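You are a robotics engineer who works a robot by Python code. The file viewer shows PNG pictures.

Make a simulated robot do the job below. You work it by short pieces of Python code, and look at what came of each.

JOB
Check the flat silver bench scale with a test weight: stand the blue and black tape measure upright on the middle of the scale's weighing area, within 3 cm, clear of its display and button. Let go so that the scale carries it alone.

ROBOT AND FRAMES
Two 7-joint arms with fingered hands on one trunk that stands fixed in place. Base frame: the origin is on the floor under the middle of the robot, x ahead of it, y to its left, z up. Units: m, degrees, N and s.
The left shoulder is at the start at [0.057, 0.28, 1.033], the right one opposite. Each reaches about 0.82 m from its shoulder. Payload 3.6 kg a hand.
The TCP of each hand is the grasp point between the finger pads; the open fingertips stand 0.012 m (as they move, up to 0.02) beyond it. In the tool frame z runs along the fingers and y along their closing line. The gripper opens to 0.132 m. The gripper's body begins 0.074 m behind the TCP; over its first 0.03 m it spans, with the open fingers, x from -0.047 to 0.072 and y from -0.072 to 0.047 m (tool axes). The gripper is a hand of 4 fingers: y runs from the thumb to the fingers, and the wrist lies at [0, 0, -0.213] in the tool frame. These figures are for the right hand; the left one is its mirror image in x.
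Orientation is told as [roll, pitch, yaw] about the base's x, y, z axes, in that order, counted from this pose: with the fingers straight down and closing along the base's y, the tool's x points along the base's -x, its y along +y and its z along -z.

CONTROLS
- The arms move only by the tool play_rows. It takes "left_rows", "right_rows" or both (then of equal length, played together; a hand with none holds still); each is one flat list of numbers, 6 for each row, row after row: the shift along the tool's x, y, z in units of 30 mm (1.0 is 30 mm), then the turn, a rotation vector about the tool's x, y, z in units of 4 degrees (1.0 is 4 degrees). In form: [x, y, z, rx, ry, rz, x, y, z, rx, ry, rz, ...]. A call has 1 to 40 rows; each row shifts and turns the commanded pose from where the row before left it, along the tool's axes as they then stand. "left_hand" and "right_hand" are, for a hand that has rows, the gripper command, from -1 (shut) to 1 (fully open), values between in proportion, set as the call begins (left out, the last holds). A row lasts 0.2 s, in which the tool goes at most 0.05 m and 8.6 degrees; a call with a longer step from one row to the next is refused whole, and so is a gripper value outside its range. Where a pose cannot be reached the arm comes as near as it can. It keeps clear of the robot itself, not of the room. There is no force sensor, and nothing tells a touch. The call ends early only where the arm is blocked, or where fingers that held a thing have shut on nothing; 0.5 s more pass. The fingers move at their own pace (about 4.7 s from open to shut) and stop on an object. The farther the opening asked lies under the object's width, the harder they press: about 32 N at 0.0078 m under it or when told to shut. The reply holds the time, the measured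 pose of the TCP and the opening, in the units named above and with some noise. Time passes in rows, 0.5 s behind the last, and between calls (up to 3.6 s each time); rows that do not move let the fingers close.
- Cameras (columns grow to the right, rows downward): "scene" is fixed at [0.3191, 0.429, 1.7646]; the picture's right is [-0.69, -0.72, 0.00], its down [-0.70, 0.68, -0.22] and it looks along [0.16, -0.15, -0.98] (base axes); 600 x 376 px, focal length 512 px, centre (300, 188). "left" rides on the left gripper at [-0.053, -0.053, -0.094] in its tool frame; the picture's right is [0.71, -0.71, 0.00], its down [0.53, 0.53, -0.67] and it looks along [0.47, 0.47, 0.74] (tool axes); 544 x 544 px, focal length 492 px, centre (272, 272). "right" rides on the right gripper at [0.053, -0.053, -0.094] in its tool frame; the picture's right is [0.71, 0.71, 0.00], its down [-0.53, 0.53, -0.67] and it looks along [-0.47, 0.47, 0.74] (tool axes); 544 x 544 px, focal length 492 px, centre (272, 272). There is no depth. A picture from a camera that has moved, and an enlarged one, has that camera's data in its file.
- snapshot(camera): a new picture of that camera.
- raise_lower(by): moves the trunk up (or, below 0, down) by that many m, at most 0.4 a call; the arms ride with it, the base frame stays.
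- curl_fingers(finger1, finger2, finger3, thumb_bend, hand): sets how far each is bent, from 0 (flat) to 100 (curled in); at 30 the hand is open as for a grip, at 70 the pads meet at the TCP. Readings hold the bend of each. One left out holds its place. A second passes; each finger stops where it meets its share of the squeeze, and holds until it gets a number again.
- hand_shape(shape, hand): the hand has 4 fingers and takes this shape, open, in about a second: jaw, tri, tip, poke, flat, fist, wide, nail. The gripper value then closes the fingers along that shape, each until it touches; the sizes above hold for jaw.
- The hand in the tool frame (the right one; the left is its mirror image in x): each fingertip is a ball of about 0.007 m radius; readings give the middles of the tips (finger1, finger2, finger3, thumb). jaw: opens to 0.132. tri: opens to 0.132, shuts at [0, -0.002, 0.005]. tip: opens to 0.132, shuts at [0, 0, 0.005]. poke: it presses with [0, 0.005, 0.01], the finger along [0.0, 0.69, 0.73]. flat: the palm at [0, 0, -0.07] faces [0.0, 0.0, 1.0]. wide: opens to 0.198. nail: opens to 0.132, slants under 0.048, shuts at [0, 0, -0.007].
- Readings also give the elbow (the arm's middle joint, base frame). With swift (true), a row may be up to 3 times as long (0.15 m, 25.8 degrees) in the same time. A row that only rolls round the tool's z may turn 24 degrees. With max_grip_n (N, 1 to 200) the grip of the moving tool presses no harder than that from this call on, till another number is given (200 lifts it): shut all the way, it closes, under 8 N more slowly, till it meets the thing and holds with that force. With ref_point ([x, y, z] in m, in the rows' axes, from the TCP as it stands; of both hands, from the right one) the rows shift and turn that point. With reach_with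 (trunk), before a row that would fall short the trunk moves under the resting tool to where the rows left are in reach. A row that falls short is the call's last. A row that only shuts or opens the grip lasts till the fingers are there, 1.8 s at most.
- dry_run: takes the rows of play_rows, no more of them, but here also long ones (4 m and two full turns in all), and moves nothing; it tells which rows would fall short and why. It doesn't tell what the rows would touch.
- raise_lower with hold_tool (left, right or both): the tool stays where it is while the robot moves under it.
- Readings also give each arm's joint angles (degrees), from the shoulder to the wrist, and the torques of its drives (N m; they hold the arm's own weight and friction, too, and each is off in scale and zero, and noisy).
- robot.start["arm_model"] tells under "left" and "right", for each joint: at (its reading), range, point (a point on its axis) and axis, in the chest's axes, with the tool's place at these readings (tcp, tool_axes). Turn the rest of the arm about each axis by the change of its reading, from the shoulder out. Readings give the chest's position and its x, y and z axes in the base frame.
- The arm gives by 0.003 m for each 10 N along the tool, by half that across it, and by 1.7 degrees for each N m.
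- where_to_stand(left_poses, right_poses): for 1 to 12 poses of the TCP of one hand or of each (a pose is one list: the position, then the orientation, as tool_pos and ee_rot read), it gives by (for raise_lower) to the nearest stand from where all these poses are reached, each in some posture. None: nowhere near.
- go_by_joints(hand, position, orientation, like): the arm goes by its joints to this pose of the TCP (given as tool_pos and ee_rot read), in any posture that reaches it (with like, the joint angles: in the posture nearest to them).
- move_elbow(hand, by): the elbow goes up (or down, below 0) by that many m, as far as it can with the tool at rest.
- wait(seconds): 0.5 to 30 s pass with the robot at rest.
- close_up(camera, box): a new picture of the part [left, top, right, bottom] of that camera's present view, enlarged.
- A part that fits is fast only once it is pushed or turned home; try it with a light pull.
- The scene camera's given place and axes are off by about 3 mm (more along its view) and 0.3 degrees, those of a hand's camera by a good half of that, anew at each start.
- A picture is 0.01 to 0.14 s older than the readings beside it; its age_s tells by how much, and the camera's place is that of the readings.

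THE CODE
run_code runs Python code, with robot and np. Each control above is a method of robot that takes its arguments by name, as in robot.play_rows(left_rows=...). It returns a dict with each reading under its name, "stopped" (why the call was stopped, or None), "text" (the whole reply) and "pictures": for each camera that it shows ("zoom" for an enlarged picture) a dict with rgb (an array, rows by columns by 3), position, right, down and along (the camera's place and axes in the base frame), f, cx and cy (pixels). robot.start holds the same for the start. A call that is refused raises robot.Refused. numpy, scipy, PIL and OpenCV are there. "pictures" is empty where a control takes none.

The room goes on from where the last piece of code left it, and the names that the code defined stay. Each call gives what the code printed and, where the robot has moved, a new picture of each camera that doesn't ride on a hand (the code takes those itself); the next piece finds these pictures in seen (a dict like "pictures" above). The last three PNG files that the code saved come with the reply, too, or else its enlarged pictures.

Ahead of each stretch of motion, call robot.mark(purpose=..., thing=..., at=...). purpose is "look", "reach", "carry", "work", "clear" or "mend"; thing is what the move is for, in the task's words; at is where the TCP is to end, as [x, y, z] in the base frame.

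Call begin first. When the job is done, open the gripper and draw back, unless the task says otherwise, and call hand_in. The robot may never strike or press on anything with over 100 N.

Request:
begin()

```text
The code runs in /workdir/runs/start0.
clock: 0.0
left_tool_pos: [0.2913, 0.3549, 1.0089]
left_ee_rot: [0.0, 0.0, -0.1]
left_gripper_width: 0.1319
left_shape: jaw
left_bend: [30.0, 30.0, 30.0, 30.0]
left_fingertips: [[-0.0728, -0.0004, 0.0051], [0.0001, 0.0729, 0.0045], [0.0737, -0.0003, 0.0048], [0.0002, -0.0733, 0.0046]]
left_joint angles: [57.3, 90.6, -8.9, 129.2, -57.0, 115.2, -26.2]
left_joint torques: [7.03, 7.38, 3.5, -2.35, 0.04, -0.02, -0.02]
left_elbow: [0.1572, 0.5743, 1.0829]
right_tool_pos: [0.418, 0.0014, 1.0874]
right_ee_rot: [0.0, 0.0, 0.1]
right_gripper_width: 0.1319
right_shape: jaw
right_bend: [30.0, 30.0, 30.0, 30.0]
right_fingertips: [[0.0729, 0.0002, 0.0045], [-0.0008, 0.0727, 0.0049], [-0.0718, 0.0, 0.0054], [0.0001, -0.0728, 0.0041]]
right_joint angles: [115.3, 24.8, -53.4, 73.1, 105.7, -115.2, -9.6]
right_joint torques: [13.18, 4.75, 5.11, -1.14, -0.05, -0.04, -0.02]
right_elbow: [0.3506, -0.2466, 1.1731]
trunk travel left (down, up): [-0.303, 0.373]
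chest position: [0.019, -0.0003, 1.026]
chest axes: [[0.9956, 0.0004, -0.0939], [-0.0004, 1.0, -0.0001], [0.0939, 0.0001, 0.9956]]
at 0 s; pictures: scene
```

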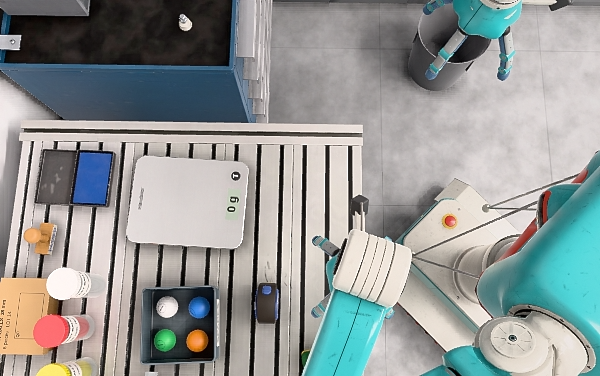

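```python
from PIL import Image
import json
def save(p,name,scale=1):
    im=Image.fromarray(np.asarray(p['rgb']).astype('uint8'))
    if scale!=1: im=im.resize((int(im.width*scale),int(im.height*scale)),Image.LANCZOS)
    im.save(name)
print(robot.start.keys())
print(robot.start['arm_model'])
S0=robot.start['pictures']['scene']
print({k:v for k,v in S0.items() if k!='rgb'})
z=robot.close_up(camera='scene',box=[230,265,305,340]); Z1=z['pictures']['zoom']; print({k:v for k,v in Z1.items() if k!='rgb'},Z1['rgb'].shape)
save(Z1,'z1.png')
r=robot.snapshot(camera='right'); R0=r['pictures']['right']; save(R0,'r0.png');print({k:v for k,v in R0.items() if k!='rgb'})
save(S0,'s0.png',2)
```

```text
dict_keys(['stopped', 'text', 'clock', 'left_tool_pos', 'left_ee_rot', 'left_gripper_width', 'left_shape', 'left_bend', 'left_fingertips', 'left_joint angles', 'left_joint torques', 'left_elbow', 'right_tool_pos', 'right_ee_rot', 'right_gripper_width', 'right_shape', 'right_bend', 'right_fingertips', 'right_joint angles', 'right_joint torques', 'right_elbow', 'trunk travel left (down, up)', 'chest position', 'chest axes', 'pictures', 'arm_model'])
{'left': {'at': [57.34, 90.64, -8.86, 129.18, -56.99, 115.16, -26.17], 'range': [[-66.0, 170.0], [-23.0, 147.0], [-147.0, 147.0], [2.0, 144.0], [-164.0, 164.0], [-115.0, 115.0], [-172.0, 172.0]], 'point': [[0.019, 0.2145, 0.0014], [0.0359, 0.2798, 0.0103], [0.0583, 0.3698, 0.0231], [0.1298, 0.572, 0.0735], [0.1803, 0.514, 0.1321], [0.2504, 0.355, 0.2224], [0.2556, 0.355, 0.1676]], 'axis': [[0.0003, -0.9553, -0.2956], [0.539, -0.2488, 0.8047], [-0.2397, -0.9612, -0.1367], [0.7148, -0.0794, -0.6948], [-0.3579, 0.812, -0.461], [0.8932, 0.4416, 0.0844], [-0.0942, 0.0002, 0.9956]], 'slides': [False, False, False, False, False, False, False], 'tcp':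 [0.2705, 0.355, 0.0105], 'tool_axes': [[-0.9956, -0.0006, -0.0942], [-0.0006, 1.0, -0.0002], [0.0942, -0.0002, -0.9956]]}, 'right': {'at': [115.33, 24.77, -53.44, 73.07, 105.74, -115.21, -9.55], 'range': [[-66.0, 170.0], [-23.0, 147.0], [-147.0, 147.0], [2.0, 144.0], [-164.0, 164.0], [-115.0, 115.0], [-172.0, 172.0]], 'point': [[0.019, -0.2146, 0.0014], [0.0371, -0.2742, 0.0289], [0.121, -0.2743, 0.0705], [0.3119, -0.2472, 0.1771], [0.3482, -0.1729, 0.2271], [0.3694, 0.0019, 0.3129], [0.3746, 0.0019, 0.2581]], 'axis': [[-0.0002, -0.9554, 0.2955], [0.4286, -0.267, -0.8631], [0.8955, -0.0008, 0.445], [-0.4155, -0.3595, 0.8355], [0.1084, 0.8925, 0.4379], [0.982, -0.1648, 0.0928], [0.0941, -0.0001, -0.9956]], 'slides': [False, False, False, False, False, False, False], 'tcp': [0.3895, 0.0018, 0.1009], 'tool_axes': [[-0.9956, -0.0012, -0.0941], [-0.0012, 1.0, -0.0003], [0.0941, -0.0001, -0.9956]]}}
{'position': array([0.3191, 0.429 , 1.7646]), 'right': array([-0.6929, -0.721 ,  0.    ]), 'down': array([-0.704 ,  0.6766, -0.2161]), 'along': array([ 0.1558, -0.1497, -0.9764]), 'f': 511.5, 'cx': 300.0, 'cy': 188.0, 'age_s': 0.019}
{'position': array([0.3191, 0.429 , 1.7646]), 'right': array([-0.6929, -0.721 ,  0.    ]), 'down': array([-0.704 ,  0.6766, -0.2161]), 'along': array([ 0.1558, -0.1497, -0.9764]), 'f': 2564.3, 'cx': 462.9, 'cy': -386.0, 'age_s': 0.019} (376, 600, 3)
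{'position': array([ 0.3655, -0.0504,  1.1824]), 'right': array([-7.083e-01,  7.059e-01,  3.000e-04]), 'down': array([0.5252, 0.5266, 0.6685]), 'along': array([ 0.4717,  0.4737, -0.7438]), 'f': 491.6, 'cx': 272.0, 'cy': 272.0, 'age_s': 0.035}
at 0 s; pictures: z1.png, r0.png, s0.png
```

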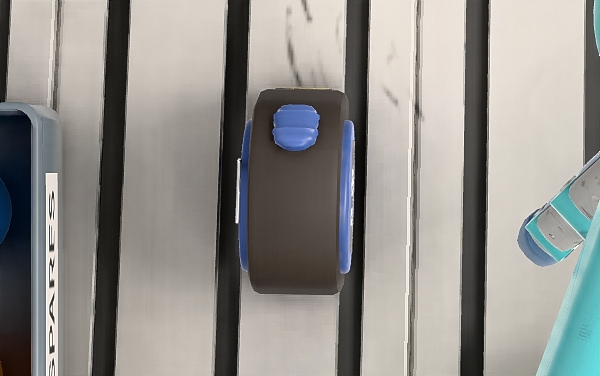

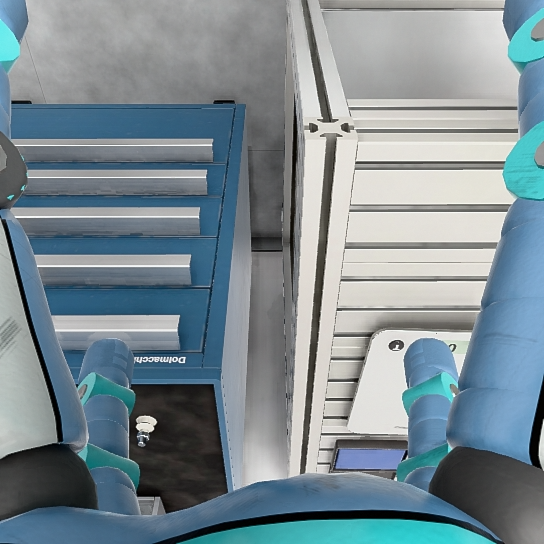

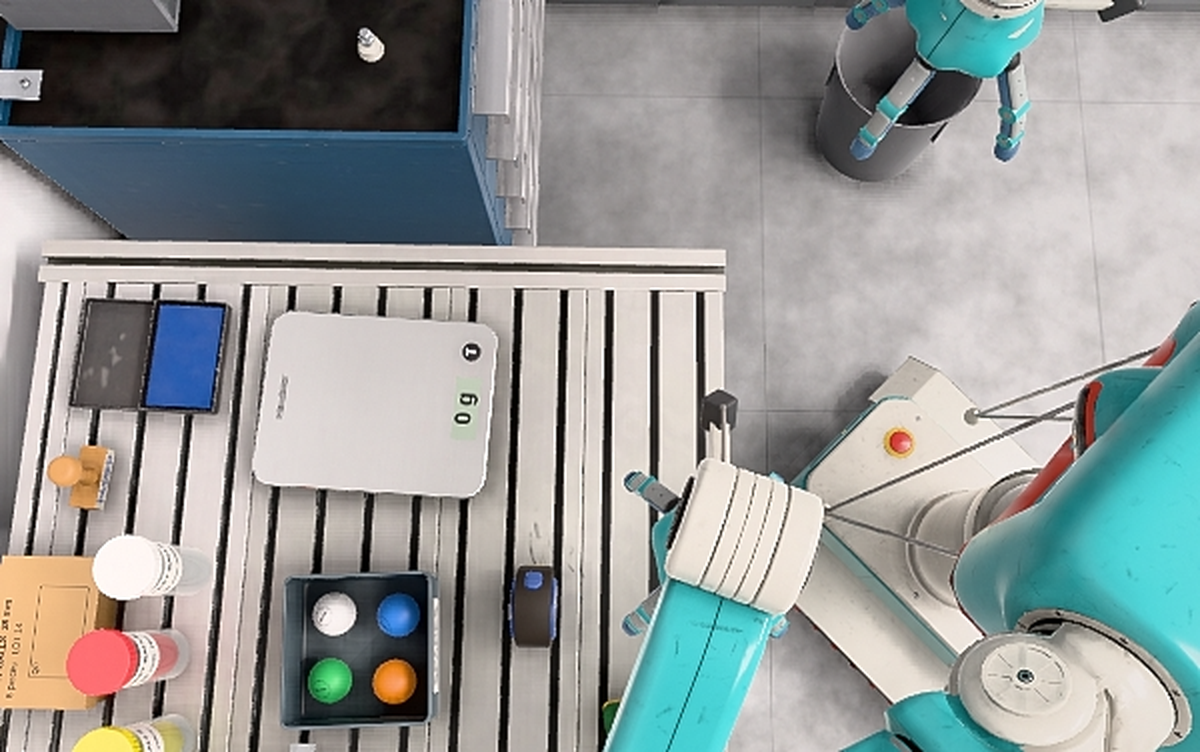

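```python
l=robot.snapshot(camera='left'); L0=l['pictures']['left']; save(L0,'l0.png',2);print({k:v for k,v in L0.items() if k!='rgb'})
z=robot.close_up(camera='scene',box=[110,145,270,255]); Z2=z['pictures']['zoom']; save(Z2,'z2.png',2); print({k:v for k,v in Z2.items() if k!='rgb'})
z=robot.close_up(camera='right',box=[320,300,500,480]); Z3=z['pictures']['zoom']; save(Z3,'z3.png',2); print({k:v for k,v in Z3.items() if k!='rgb'})
```

```text
{'position': array([0.3455, 0.3023, 1.1036]), 'right': array([-7.056e-01, -7.086e-01, -2.000e-04]), 'down': array([-0.5276,  0.5253,  0.6676]), 'along': array([-0.4729,  0.4712, -0.7445]), 'f': 491.6, 'cx': 272.0, 'cy': 272.0, 'age_s': 0.033}
{'position': array([0.3191, 0.429 , 1.7646]), 'right': array([-0.6929, -0.721 ,  0.    ]), 'down': array([-0.704 ,  0.6766, -0.2161]), 'along': array([ 0.1558, -0.1497, -0.9764]), 'f': 1748.4, 'cx': 676.0, 'cy': 147.0, 'age_s': 0.019}
{'position': array([ 0.3655, -0.0504,  1.1824]), 'right': array([-7.083e-01,  7.059e-01,  3.000e-04]), 'down': array([0.5252, 0.5266, 0.6685]), 'along': array([ 0.4717,  0.4737, -0.7438]), 'f': 1485.6, 'cx': -145.1, 'cy': -84.6, 'age_s': 0.035}
at 0 s; pictures: l0.png, z2.png, z3.png
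```

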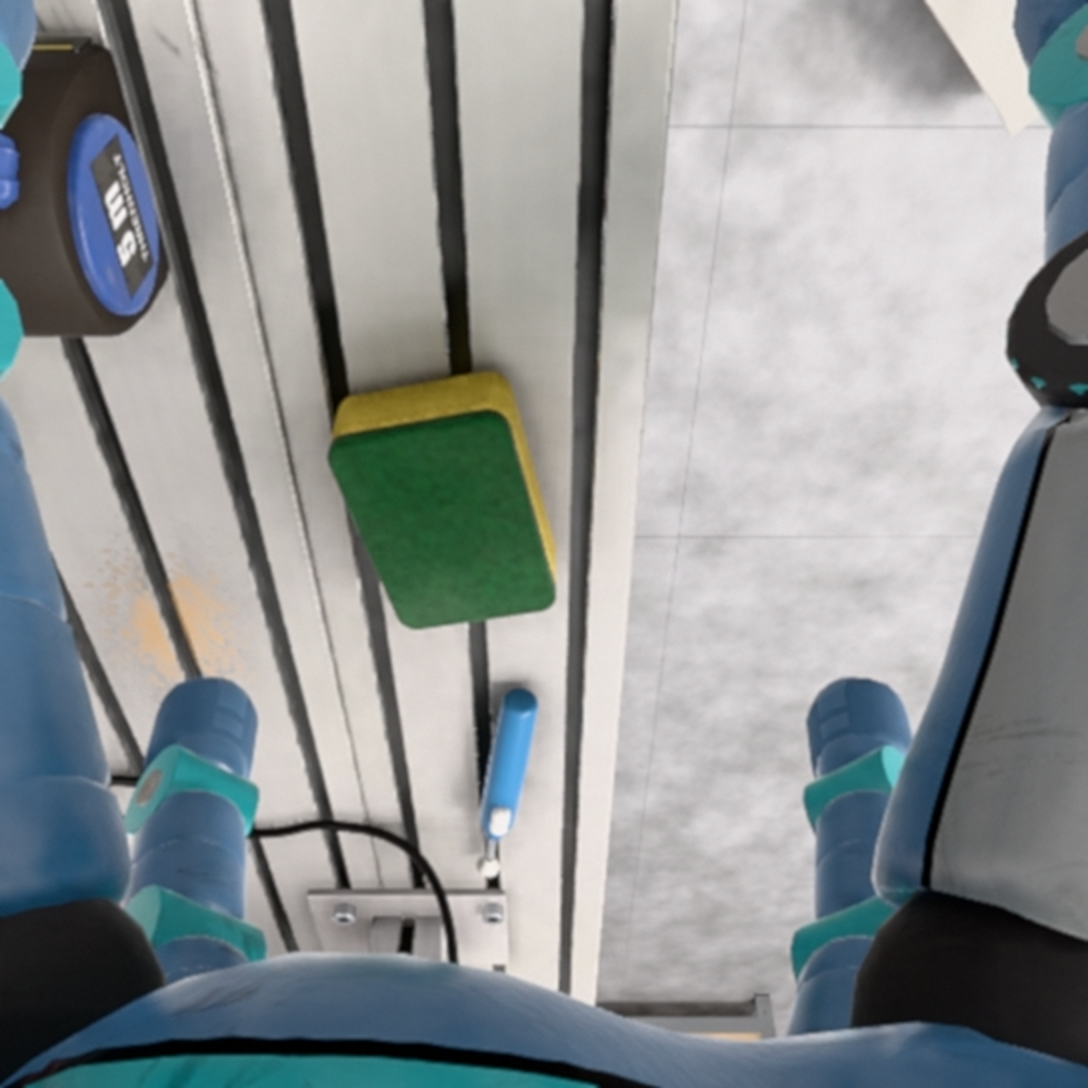

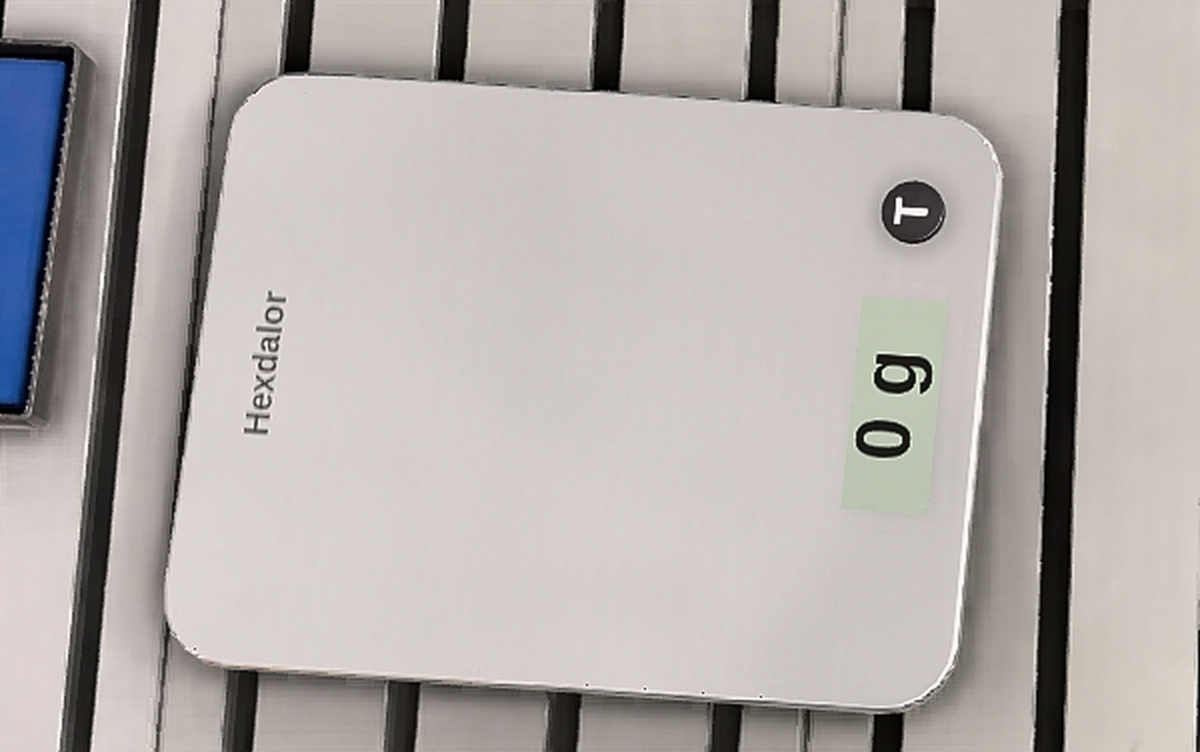

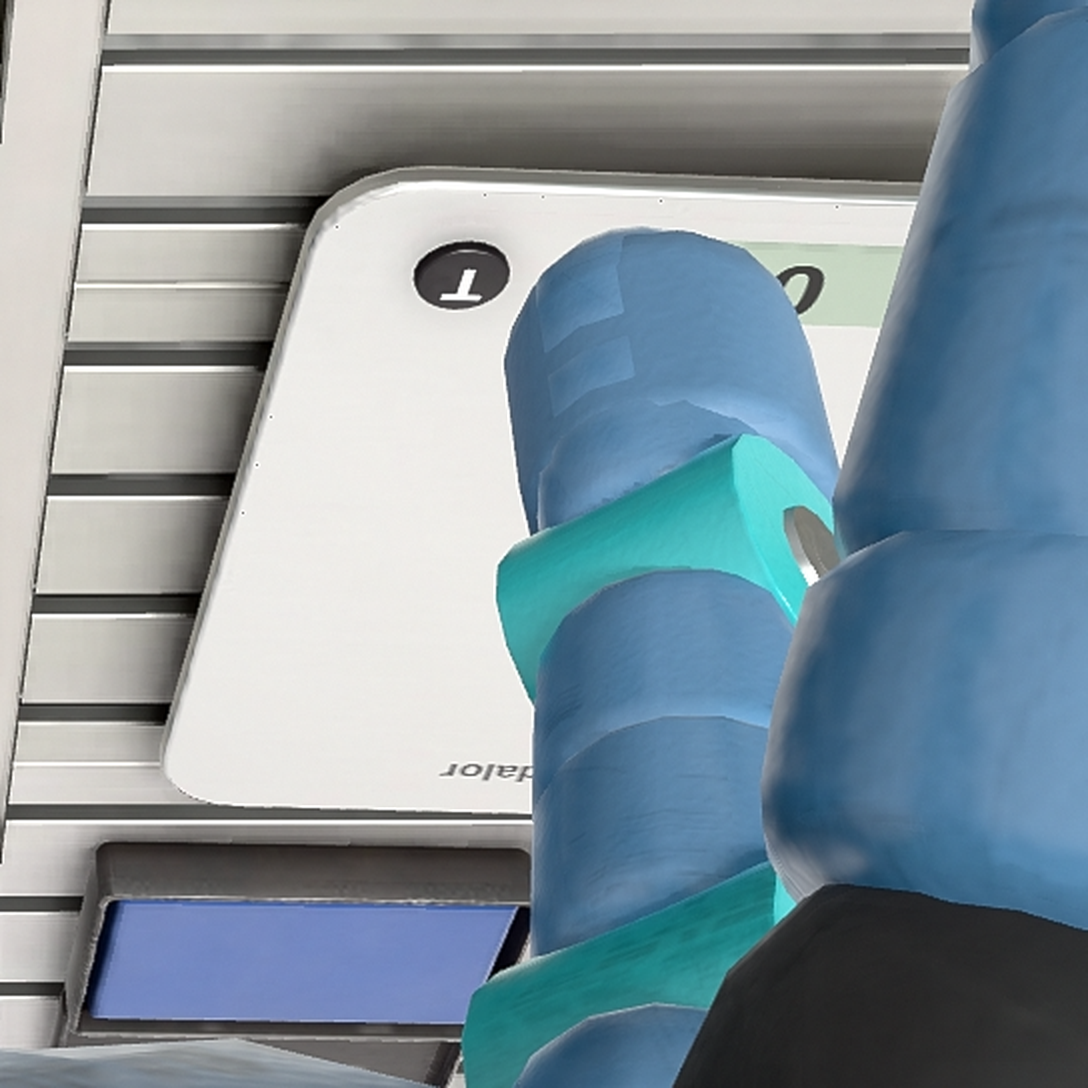

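```python
def ray(p,u,v):
    d=np.array(p['along'])+np.array(p['right'])*(u-p['cx'])/p['f']+np.array(p['down'])*(v-p['cy'])/p['f']
    return np.array(p['position']),d/np.linalg.norm(d)
def tri(*obs):
    A=np.zeros((3,3));b=np.zeros(3);rs=[ray(*o) for o in obs]
    for o,d in rs:
        M=np.eye(3)-np.outer(d,d);A+=M;b+=M@o
    x=np.linalg.solve(A,b)
    return x.round(4),[round(float(np.linalg.norm(np.cross(x-o,d))),4) for o,d in rs]
def onz(p,u,v,z):
    o,d=ray(p,u,v);return o+d*(z-o[2])/d[2]
def proj(p,X):
    d=np.array(X)-p['position'];w=d@p['along']
    return np.array([p['cx']+p['f']*(d@p['right'])/w,p['cy']+p['f']*(d@p['down'])/w])
print('T',tri((Z2,913/2,211/2),(Z3,462/2,275/2)))
print('r',tri((Z2,278/2,292/2),(Z3,441/2,768/2)))
print('pad corner',tri((Z2,66/2,62/2),(Z3,120/2,902/2)))
print('table corner',tri((S0,362,125),(R0,307,122)))
z=robot.close_up(camera='left',box=[0,0,190,190]); Z4=z['pictures']['zoom']; save(Z4,'z4.png',2); print({k:v for k,v in Z4.items() if k!='rgb'})
z=robot.close_up(camera='scene',box=[215,255,315,335]); Z5=z['pictures']['zoom']; save(Z5,'z5.png',2); print({k:v for k,v in Z5.items() if k!='rgb'})
```

```text
T (array([0.5709, 0.356 , 0.8245]), [0.0007, 0.0007])
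r (array([0.6761, 0.4975, 0.8234]), [0.0012, 0.0012])
pad corner (array([0.7696, 0.4978, 0.8201]), [0.0015, 0.0015])
table corner (array([0.4781, 0.1004, 0.7882]), [0.0039, 0.0039])
{'position': array([0.3455, 0.3023, 1.1036]), 'right': array([-7.056e-01, -7.086e-01, -2.000e-04]), 'down': array([-0.5276,  0.5253,  0.6676]), 'along': array([-0.4729,  0.4712, -0.7445]), 'f': 1407.4, 'cx': 778.8, 'cy': 778.8, 'age_s': 0.033}
{'position': array([0.3191, 0.429 , 1.7646]), 'right': array([-0.6929, -0.721 ,  0.    ]), 'down': array([-0.704 ,  0.6766, -0.2161]), 'along': array([ 0.1558, -0.1497, -0.9764]), 'f': 2404.0, 'cx': 464.5, 'cy': -314.9, 'age_s': 0.019}
at 0 s; pictures: z4.png, z5.png
```

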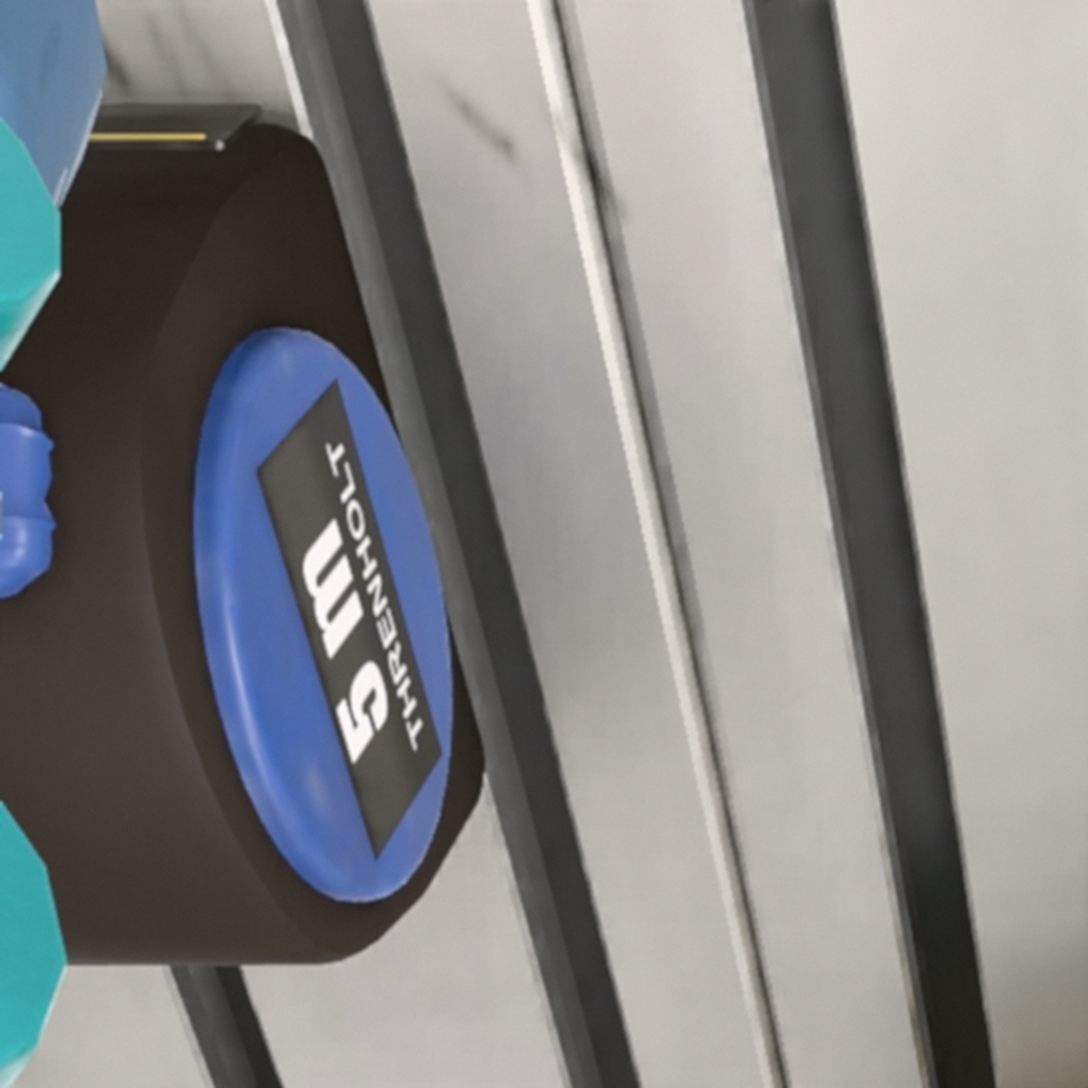

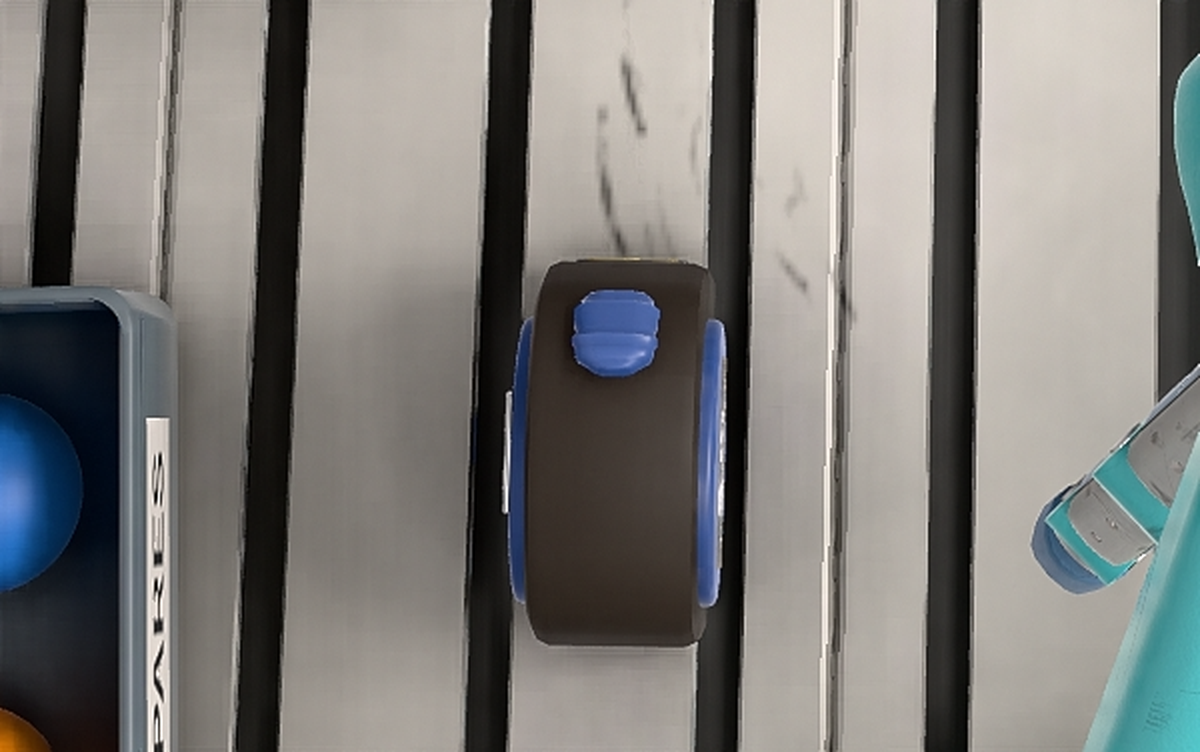

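```python
print('scuff',tri((Z5,805/2,287/2),(Z4,511/2,155/2)))
print('scuff2',tri((Z5,781/2,258/2),(Z4,449/2,92/2)))
print('btn notch',tri((Z5,657/2,335/2),(Z4,47/2,497/2)))
print('hook',tri((Z5,668/2,260/2),(Z4,204/2,136/2)))
print('disc front',tri((Z5,716/2,320/2),(Z4,285/2,328/2)))
print('disc back',tri((Z5,708/2,606/2),(Z4,355/2,902/2)))
for z in (0.80,0.84,0.87):
    print(z,[onz(Z5,u/2,v/2,z).round(4) for u,v in [(628,262),(615,646),(512,465),(724,465),(503,455)]])
print('scale corners')
# edges of scale
def inter(a,b,c,d):
    a,b,c,d=map(np.array,(a,b,c,d));t=np.linalg.solve(np.c_[b-a,c-d],c-a);return a+(b-a)*t[0]
top=((300,74),(930,114));rt=((1001,190),(958,650));bot=((880,709),(220,666));lf=((166,600),(230,130))
cs=[inter(*top,*rt),inter(*rt,*bot),inter(*bot,*lf),inter(*lf,*top)]
C=np.array([onz(Z2,c[0]/2,c[1]/2,0.8235) for c in cs]);print(C,C.mean(0),np.linalg.norm(C-np.roll(C,1,0),axis=1))
print('display',[onz(Z2,u/2,v/2,0.8235).round(4) for u,v in [(863,296),(842,508),(947,303),(928,514)]])
print('box',[onz(S0,u/2,v/2,0.86).round(4) for u,v in [(430,575),(428,725),(286,577),(282,725)]])
```

```text
scuff (array([0.3575, 0.427 , 0.8196]), [0.0018, 0.0018])
scuff2 (array([0.3646, 0.4265, 0.8193]), [0.0017, 0.0017])
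btn notch (array([0.3677, 0.4523, 0.8752]), [0.0018, 0.0018])
hook (array([0.3784, 0.4424, 0.8266]), [0.0011, 0.0011])
disc front (array([0.3633, 0.4433, 0.8438]), [0.0014, 0.0014])
disc back (array([0.3286, 0.4797, 0.8581]), [0.0037, 0.0037])
0.8 [array([0.3842, 0.4489, 0.8   ]), array([0.3324, 0.5008, 0.8   ]), array([0.3714, 0.4919, 0.8   ]), array([0.3427, 0.462 , 0.8   ]), array([0.374 , 0.4919, 0.8   ])]
0.84 [array([0.3815, 0.448 , 0.84  ]), array([0.3318, 0.4978, 0.84  ]), array([0.3692, 0.4893, 0.84  ]), array([0.3417, 0.4606, 0.84  ]), array([0.3717, 0.4893, 0.84  ])]
0.87 [array([0.3795, 0.4474, 0.87  ]), array([0.3314, 0.4956, 0.87  ]), array([0.3676, 0.4874, 0.87  ]), array([0.3409, 0.4596, 0.87  ]), array([0.37  , 0.4873, 0.87  ])]
scale corners
[[0.57180781 0.31928189 0.8235    ]
 [0.46045815 0.44211933 0.8235    ]
 [0.61900982 0.58702467 0.8235    ]
 [0.73129273 0.46481642 0.8235    ]] [0.59564213 0.45331058 0.8235    ] [0.21590678 0.16579441 0.21479337 0.16595875]
display [array([0.5622, 0.3823, 0.8235]), array([0.5224, 0.426 , 0.8235]), array([0.5447, 0.3669, 0.8235]), array([0.505 , 0.4103, 0.8235])]
box [array([0.4381, 0.5194, 0.86  ]), array([0.3468, 0.6033, 0.86  ]), array([0.5234, 0.6106, 0.86  ]), array([0.432 , 0.6919, 0.86  ])]
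at 0 s; pictures: none, as the robot has not moved
```

```python
import cv2
from scipy.spatial.transform import Rotation as Rot
R0m=np.diag([-1.,1,-1])
def Rof(rpy): return Rot.from_euler('xyz',rpy,degrees=True).as_matrix()@R0m
st=robot.start
tips={}
for h in ('left','right'):
    Rm=Rof(st[h+'_ee_rot']);tips[h]=np.array(st[h+'_tool_pos'])+np.array(st[h+'_fingertips'])@Rm.T
    print(h,[proj(S0,t).round(1) for t in tips[h]])
def mark_img(p,pts,name,sc=2,rad=0.007):
    im=cv2.resize(np.asarray(p['rgb']).astype('uint8'),None,fx=sc,fy=sc,interpolation=cv2.INTER_CUBIC)
    for X in pts:
        q=proj(p,X)*sc;w=(np.array(X)-p['position'])@p['along']
        cv2.circle(im,(int(round(q[0])),int(round(q[1]))),max(2,int(rad*p['f']/w*sc)),(255,0,0),1)
    Image.fromarray(im).save(name)
Z6=robot.close_up(camera='scene',box=[290,225,410,330])['pictures']['zoom'];mark_img(Z6,tips['left'],'z6.png')
Z7=robot.close_up(camera='scene',box=[405,0,535,90])['pictures']['zoom'];mark_img(Z7,tips['right'],'z7.png')
# table axes
ea=np.array([0.6929,0.721,0]);eb=np.array([-0.721,0.6929,0])
def ortho(p,z,a0,a1,b0,b1,res=0.001):
    a=np.arange(a1,a0,-res);b=np.arange(b0,b1,res)
    A,B=np.meshgrid(a,b);X=A[...,None]*ea+B[...,None]*eb+np.array([0,0,z])-p['position']
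    w=X@p['along'];u=p['cx']+p['f']*(X@p['right'])/w-0.5;v=p['cy']+p['f']*(X@p['down'])/w-0.5
    return cv2.remap(np.asarray(p['rgb']).astype('uint8'),u.astype('f4'),v.astype('f4'),cv2.INTER_LINEAR)
Image.fromarray(np.hstack([ortho(p,0.805,0.35,0.9,-0.32,0.3) for p in (S0,R0,L0)])).save('o.png')
```

```text
left [array([315.2, 243.3]), array([313.9, 314.8]), array([385.9, 316.6]), array([384.6, 244.8])]
right [array([502.3,  76.3]), array([430.1,  74.6]), array([428.3,  11.1]), array([497.8,  11.3])]
at 0 s; pictures: z6.png, z7.png, o.png
```

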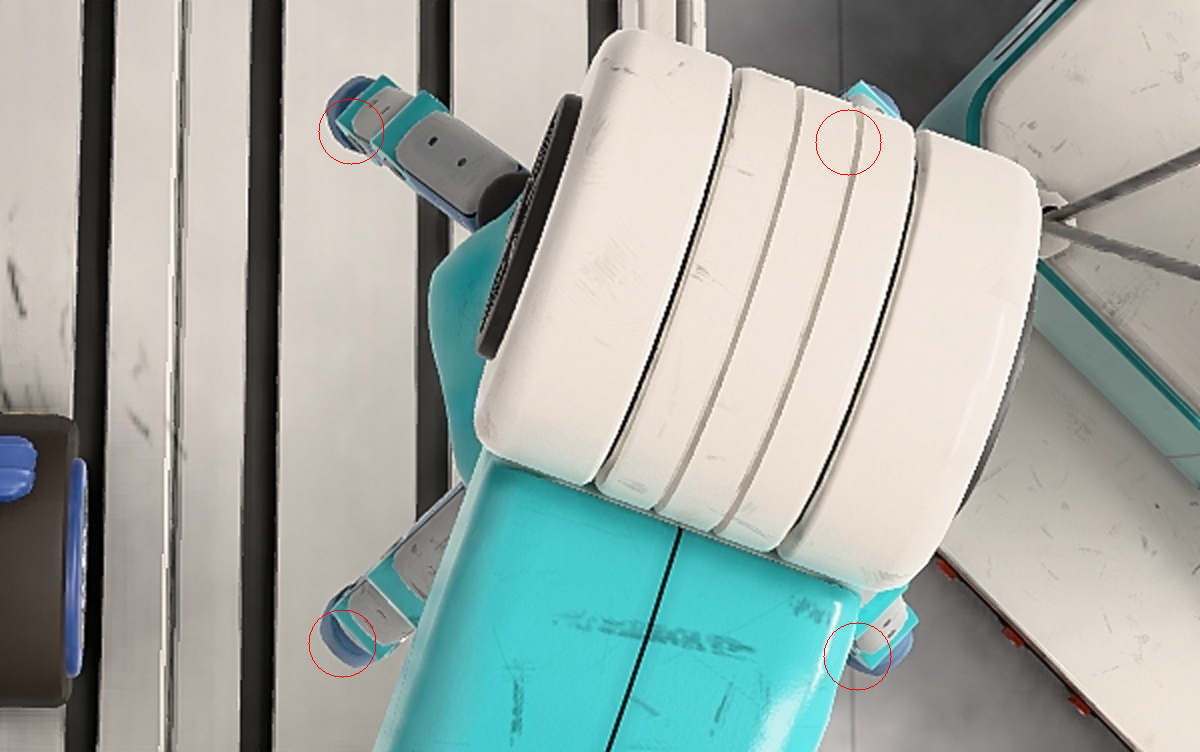

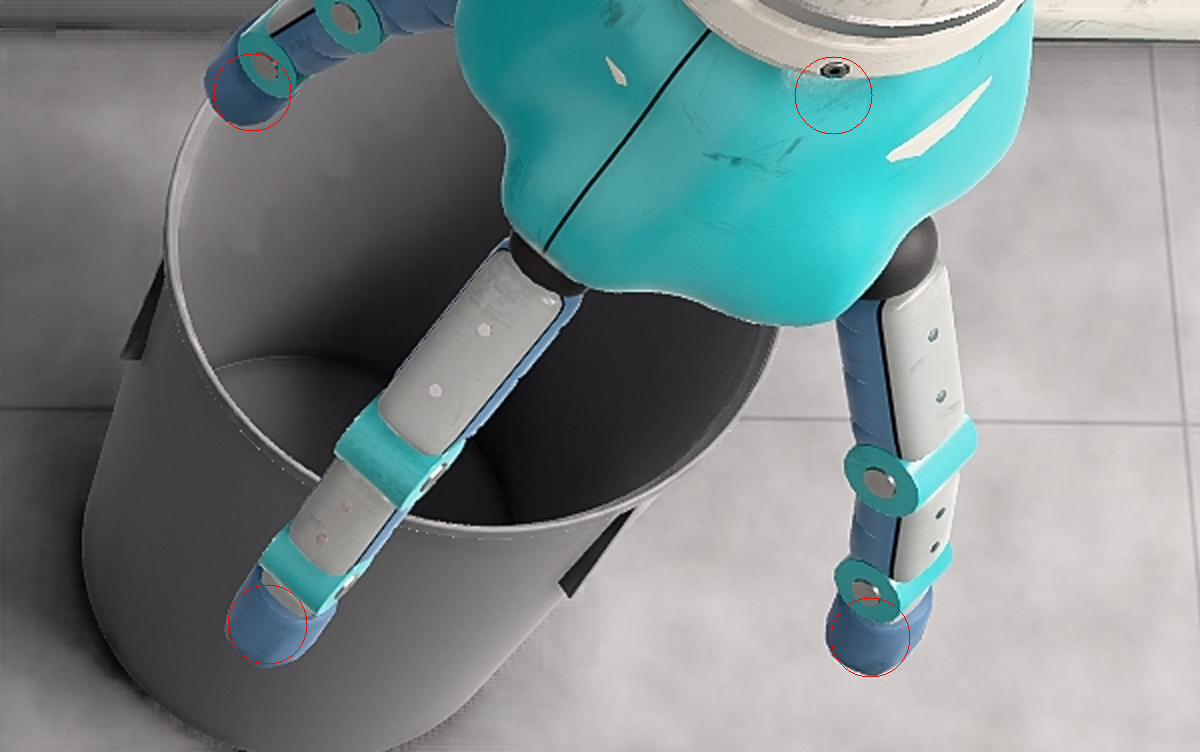

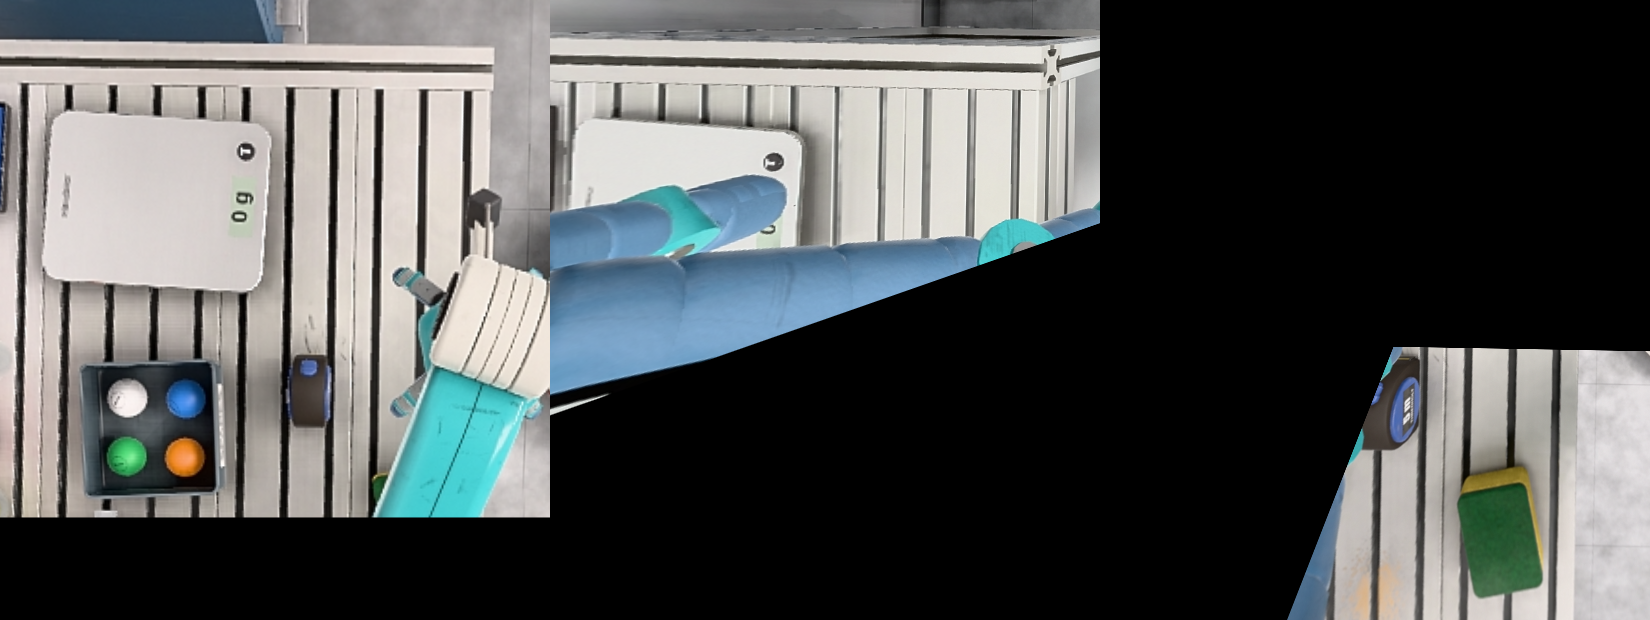

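```python
def slots(p,z,b0,b1,a0=0.42,a1=0.66):
    im=ortho(p,z,a0,a1,b0,b1,0.0002).astype(float).mean((0,2));a=np.arange(a1,a0,-0.0002)
    m=(im<120)&(im>3);from scipy.ndimage import label
    L,n=label(m);return np.array([a[L==i].mean() for i in range(1,n+1) if (L==i).sum()>12]).round(4)
for nm,p,b0,b1,a0,a1 in [('L',L0,0.14,0.145,0.42,0.635),('L',L0,0.04,0.05,0.42,0.56),('S',S0,-0.225,-0.215,0.42,0.89),('S',S0,-0.01,0.0,0.50,0.90),('S',S0,0.18,0.185,0.54,0.90)]:
    s=slots(p,0.805,b0,b1,a0,a1);print(nm,b0,s,np.diff(s).round(4))
for a,b in [((701,300),(693,620)),((533,330),(526,600))]:
    d=onz(Z5,b[0]/2,b[1]/2,0.85)-onz(Z5,a[0]/2,a[1]/2,0.85);print(np.degrees(np.arctan2(d[1],d[0])))
def rows_from(poses):
    out=[]
    for (p0,Ra),(p1,Rb) in zip(poses[:-1],poses[1:]):
        out+=list(Ra.T@(p1-p0)/0.03)+list(np.degrees(Rot.from_matrix(Ra.T@Rb).as_rotvec())/4)
    return [float(x) for x in out]
P=lambda p,y:(np.array(p,float),Rof([0,0,y]))
path=[P(st['left_tool_pos'],-0.1),P([0.356,0.48,0.93],-45),P([0.356,0.48,0.842],-45),P([0.37,0.46,0.93],-45),P([0.606,0.468,0.92],-45),P([0.606,0.468,0.858],-45),P([0.606,0.468,0.97],-45)]
print(robot.dry_run(left_rows=rows_from(path))['text'])
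```

```text
L 0.14 [0.6229 0.5787 0.5343 0.494  0.4459] [-0.0442 -0.0444 -0.0403 -0.0481]
L 0.04 [0.5322 0.488  0.4439] [-0.0442 -0.0441]
S -0.225 [0.8762 0.8314 0.7871 0.7432 0.6985 0.6541 0.6099 0.5657 0.5211 0.4768
 0.4325] [-0.0448 -0.0443 -0.0439 -0.0447 -0.0444 -0.0442 -0.0442 -0.0446 -0.0443
 -0.0443]
S -0.01 [0.879  0.8351 0.7909 0.7464 0.7021 0.6595 0.6548 0.6135 0.5691 0.5246] [-0.0439 -0.0442 -0.0445 -0.0443 -0.0426 -0.0047 -0.0413 -0.0444 -0.0445]
S 0.18 [0.8825 0.8381 0.797  0.7917 0.7497 0.705  0.661  0.6168 0.5723] [-0.0444 -0.0411 -0.0053 -0.042  -0.0447 -0.044  -0.0442 -0.0445]
135.26613985759815
135.64266458163928
every row is in reach
left fingertips at the last pose, as now bent (base frame): [[0.657, 0.417, 0.967], [0.657, 0.521, 0.967], [0.553, 0.52, 0.967], [0.554, 0.417, 0.967]]
at 0 s; pictures: scene
```

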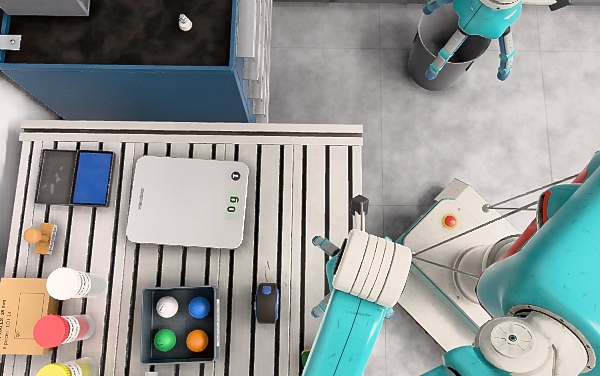

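```python
from scipy.spatial.transform import Slerp
def ease(n):
    t=np.linspace(0,1,n+1);return t*t*(3-2*t)
def line(a,b,n):
    s=ease(n);sl=Slerp([0,1],Rot.from_matrix([a[1],b[1]]))
    return [(a[0]+(b[0]-a[0])*k,sl(k).as_matrix()) for k in s]
def show(r):
    for k in ('stopped','clock','left_tool_pos','left_ee_rot','left_gripper_width','left_bend','left_fingertips','left_joint angles','left_joint torques','left_elbow','chest position'): print(k,r.get(k))
cur=P(st['left_tool_pos'],-0.05)
tgt=P([0.357,0.481,0.925],-44.6)
robot.mark(purpose='reach',thing='blue and black tape measure',at=[0.357,0.481,0.842])
r=robot.play_rows(left_rows=rows_from(line(cur,tgt,10)),left_hand=0.6);cur=tgt;show(r)
L1=robot.snapshot(camera='left')['pictures']['left'];save(L1,'l1.png',2)
```

```text
stopped None
clock 3.2
left_tool_pos [0.3552, 0.4825, 0.9281]
left_ee_rot [0.0, 0.2, -44.5]
left_gripper_width 0.1024
left_bend [38.0, 38.0, 38.0, 40.0]
left_fingertips [[-0.0592, -0.0001, 0.0048], [0.0002, 0.0581, 0.0047], [0.059, 0.0001, 0.005], [-0.0002, -0.0588, 0.005]]
left_joint angles [30.2, 109.7, -17.4, 112.2, -69.2, 89.5, -110.5]
left_joint torques [6.45, 10.75, 4.85, -1.92, 0.06, 0.05, 0.01]
left_elbow [0.082, 0.5726, 1.136]
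chest position [0.0189, -0.0004, 1.026]
at 3 s; pictures: scene, l1.png
```

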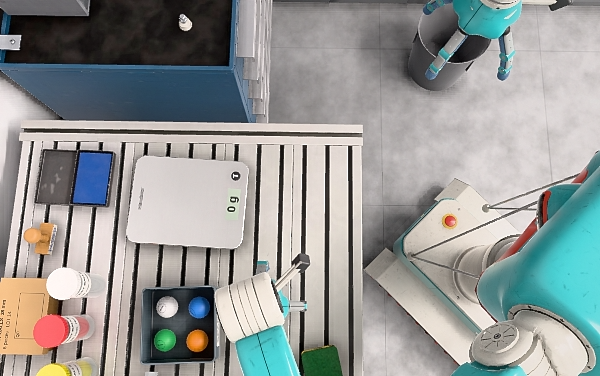

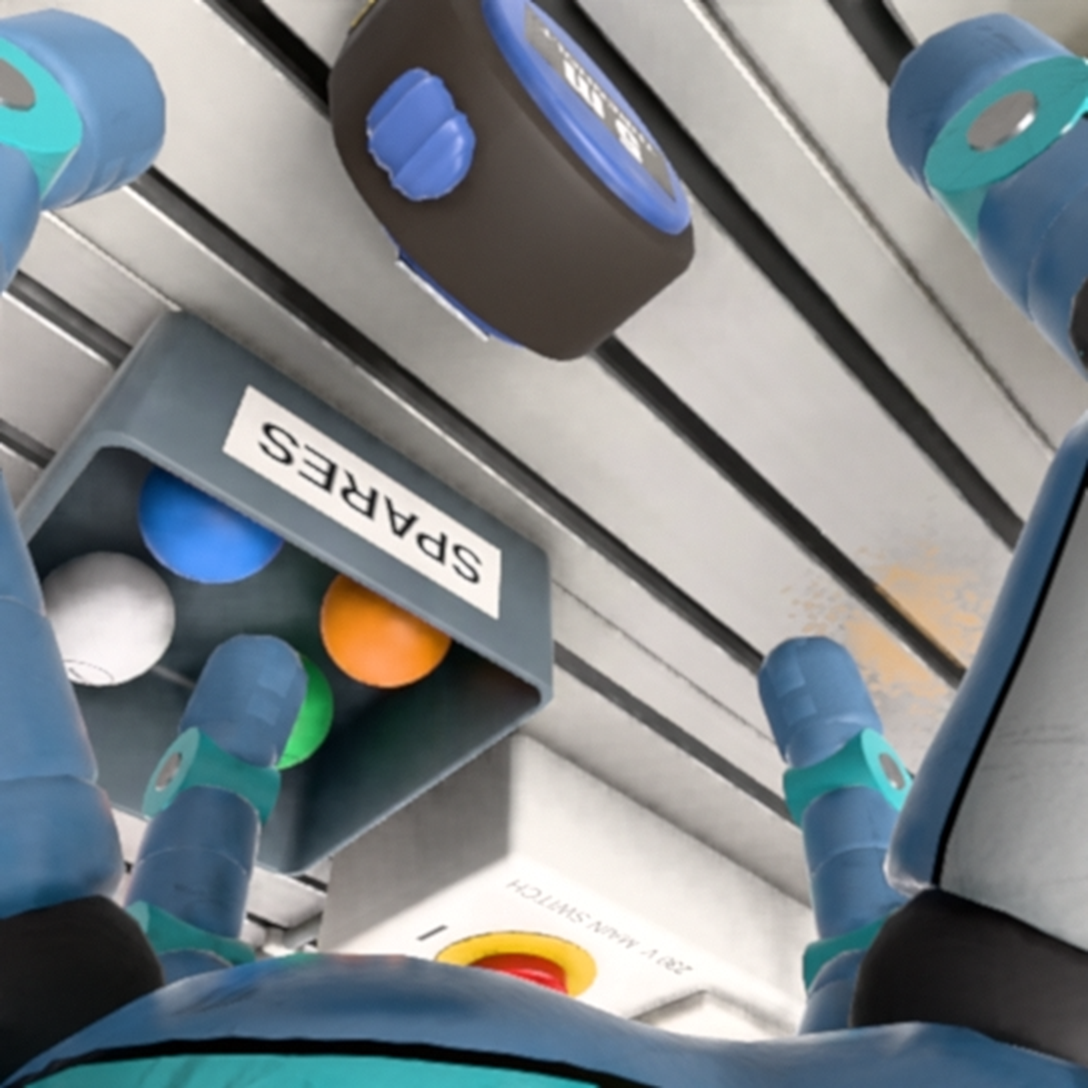

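```python
rr=robot.snapshot(camera='left');show(rr);L1=rr['pictures']['left'];print(L1['position'])
Z8=robot.close_up(camera='left',box=[160,0,360,200])['pictures']['zoom'];save(Z8,'z8.png',2)
Image.fromarray(np.hstack([ortho(p,0.805,0.45,0.75,-0.02,0.32,0.0006) for p in (S0,L0,L1)])).save('o.png')
```

```text
stopped None
clock None
left_tool_pos None
left_ee_rot None
left_gripper_width None
left_bend None
left_fingertips None
left_joint angles None
left_joint torques None
left_elbow None
chest position None
[0.3581 0.4081 1.0205]
at 3 s; pictures: z8.png, o.png
```

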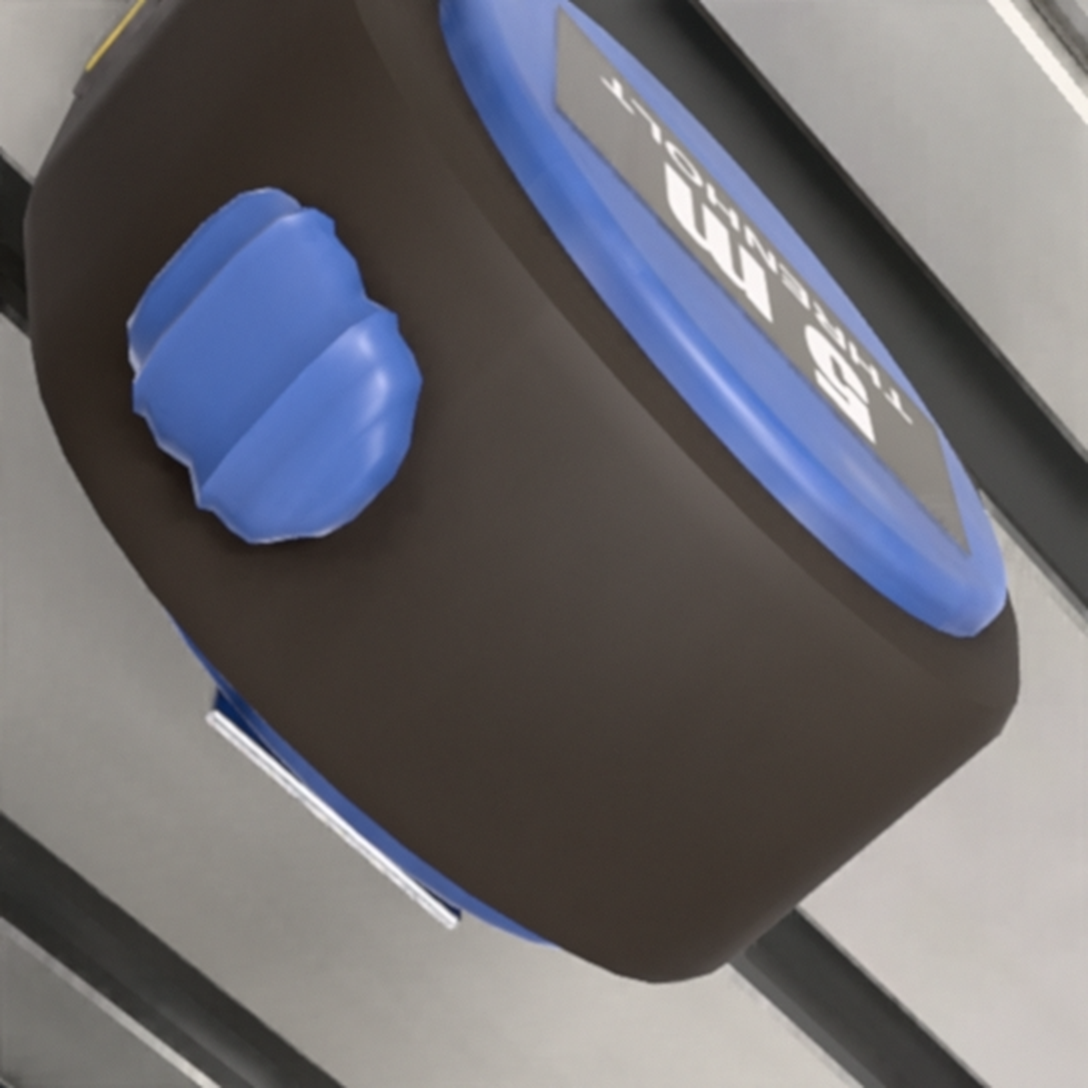

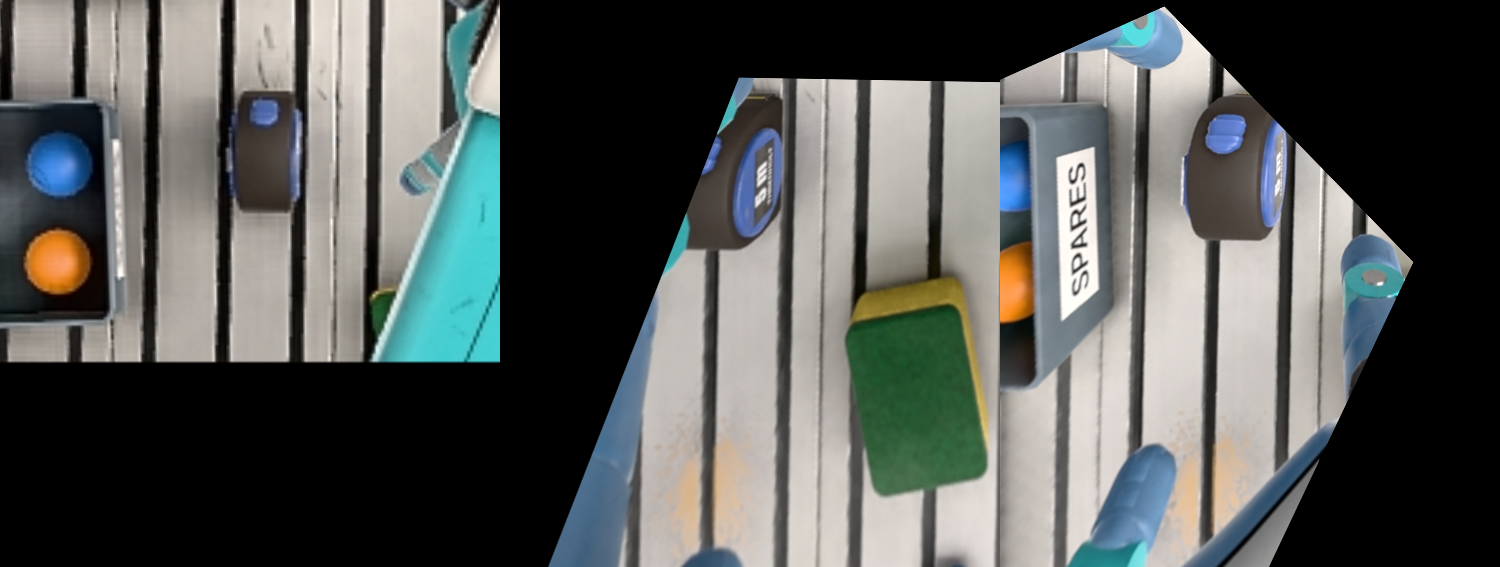

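```python
ab=lambda X:np.array([X@ea,X@eb,X[2]]).round(4)
for nm,a,b in [('lab tf',(258,470),(557,106)),('lab tb',(377,858),(969,558)),('lab bf',(337,380),(559,8)),('lab bb',(442,755),(938,428)),('5',(353,763),(872,443))]:
    X,e=tri((Z4,a[0]/2,a[1]/2),(Z8,b[0]/2,b[1]/2));print(nm,X,ab(X),e)
off=0.0065*ea+0.003*eb
def corr(p): q=dict(p);q['position']=p['position']+off;return q
for nm,a,b in [('clip f',(508,393),(211,716)),('clip b',(505,513),(456,923)),('btn l',(574,341),(199,497)),('btn r',(657,341),(393,316))]:
    X,e=tri((corr(Z5),a[0]/2,a[1]/2),(Z8,b[0]/2,b[1]/2));print(nm,X,ab(X),e)
print([ab(onz(corr(Z5),u/2,v/2,z)) for u,v,z in [(628,262,.83),(615,646,.838),(512,465,.85),(724,465,.84)]])
print('scuff',ab(onz(corr(Z5),805/2,287/2,.805)),ab(onz(Z4,511/2,155/2,.805)))
print('tcp',ab(cur[0]))
print('box rim',ab(tri((corr(Z5),122/2,305/2),(L1,112/2,440/2))[0]))
```

```text
lab tf [0.3599 0.453  0.8499] [0.576  0.0544 0.8499] [0.0, 0.0]
lab tb [0.3328 0.4804 0.8493] [0.577  0.0929 0.8493] [0.0002, 0.0002]
lab bf [0.36   0.4531 0.8273] [0.5761 0.0544 0.8273] [0.0, 0.0]
lab bb [0.333  0.4798 0.8281] [0.5767 0.0924 0.8281] [0.0001, 0.0001]
5 [0.3397 0.4729 0.8493] [0.5763 0.0827 0.8493] [0.0002, 0.0002]
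clip f [0.3813 0.4863 0.8606] [0.6148 0.062  0.8606] [0.0009, 0.0009]
clip b [0.366  0.5015 0.8599] [0.6152 0.0836 0.8599] [0.0009, 0.0009]
btn l [0.3799 0.4709 0.864 ] [0.6028 0.0524 0.864 ] [0.0012, 0.0012]
btn r [0.3686 0.4602 0.8643] [0.5872 0.0531 0.8643] [0.0005, 0.0005]
[array([0.5945, 0.038 , 0.83  ]), array([0.5955, 0.1088, 0.838 ]), array([0.6143, 0.0758, 0.85  ]), array([0.5754, 0.0758, 0.84  ])]
scuff [0.5613 0.042  0.805 ] [0.5619 0.0407 0.805 ]
tcp [0.5942 0.0759 0.925 ]
box rim [0.6866 0.0457 0.8578]
at 3 s; pictures: none, as the robot has not moved
```

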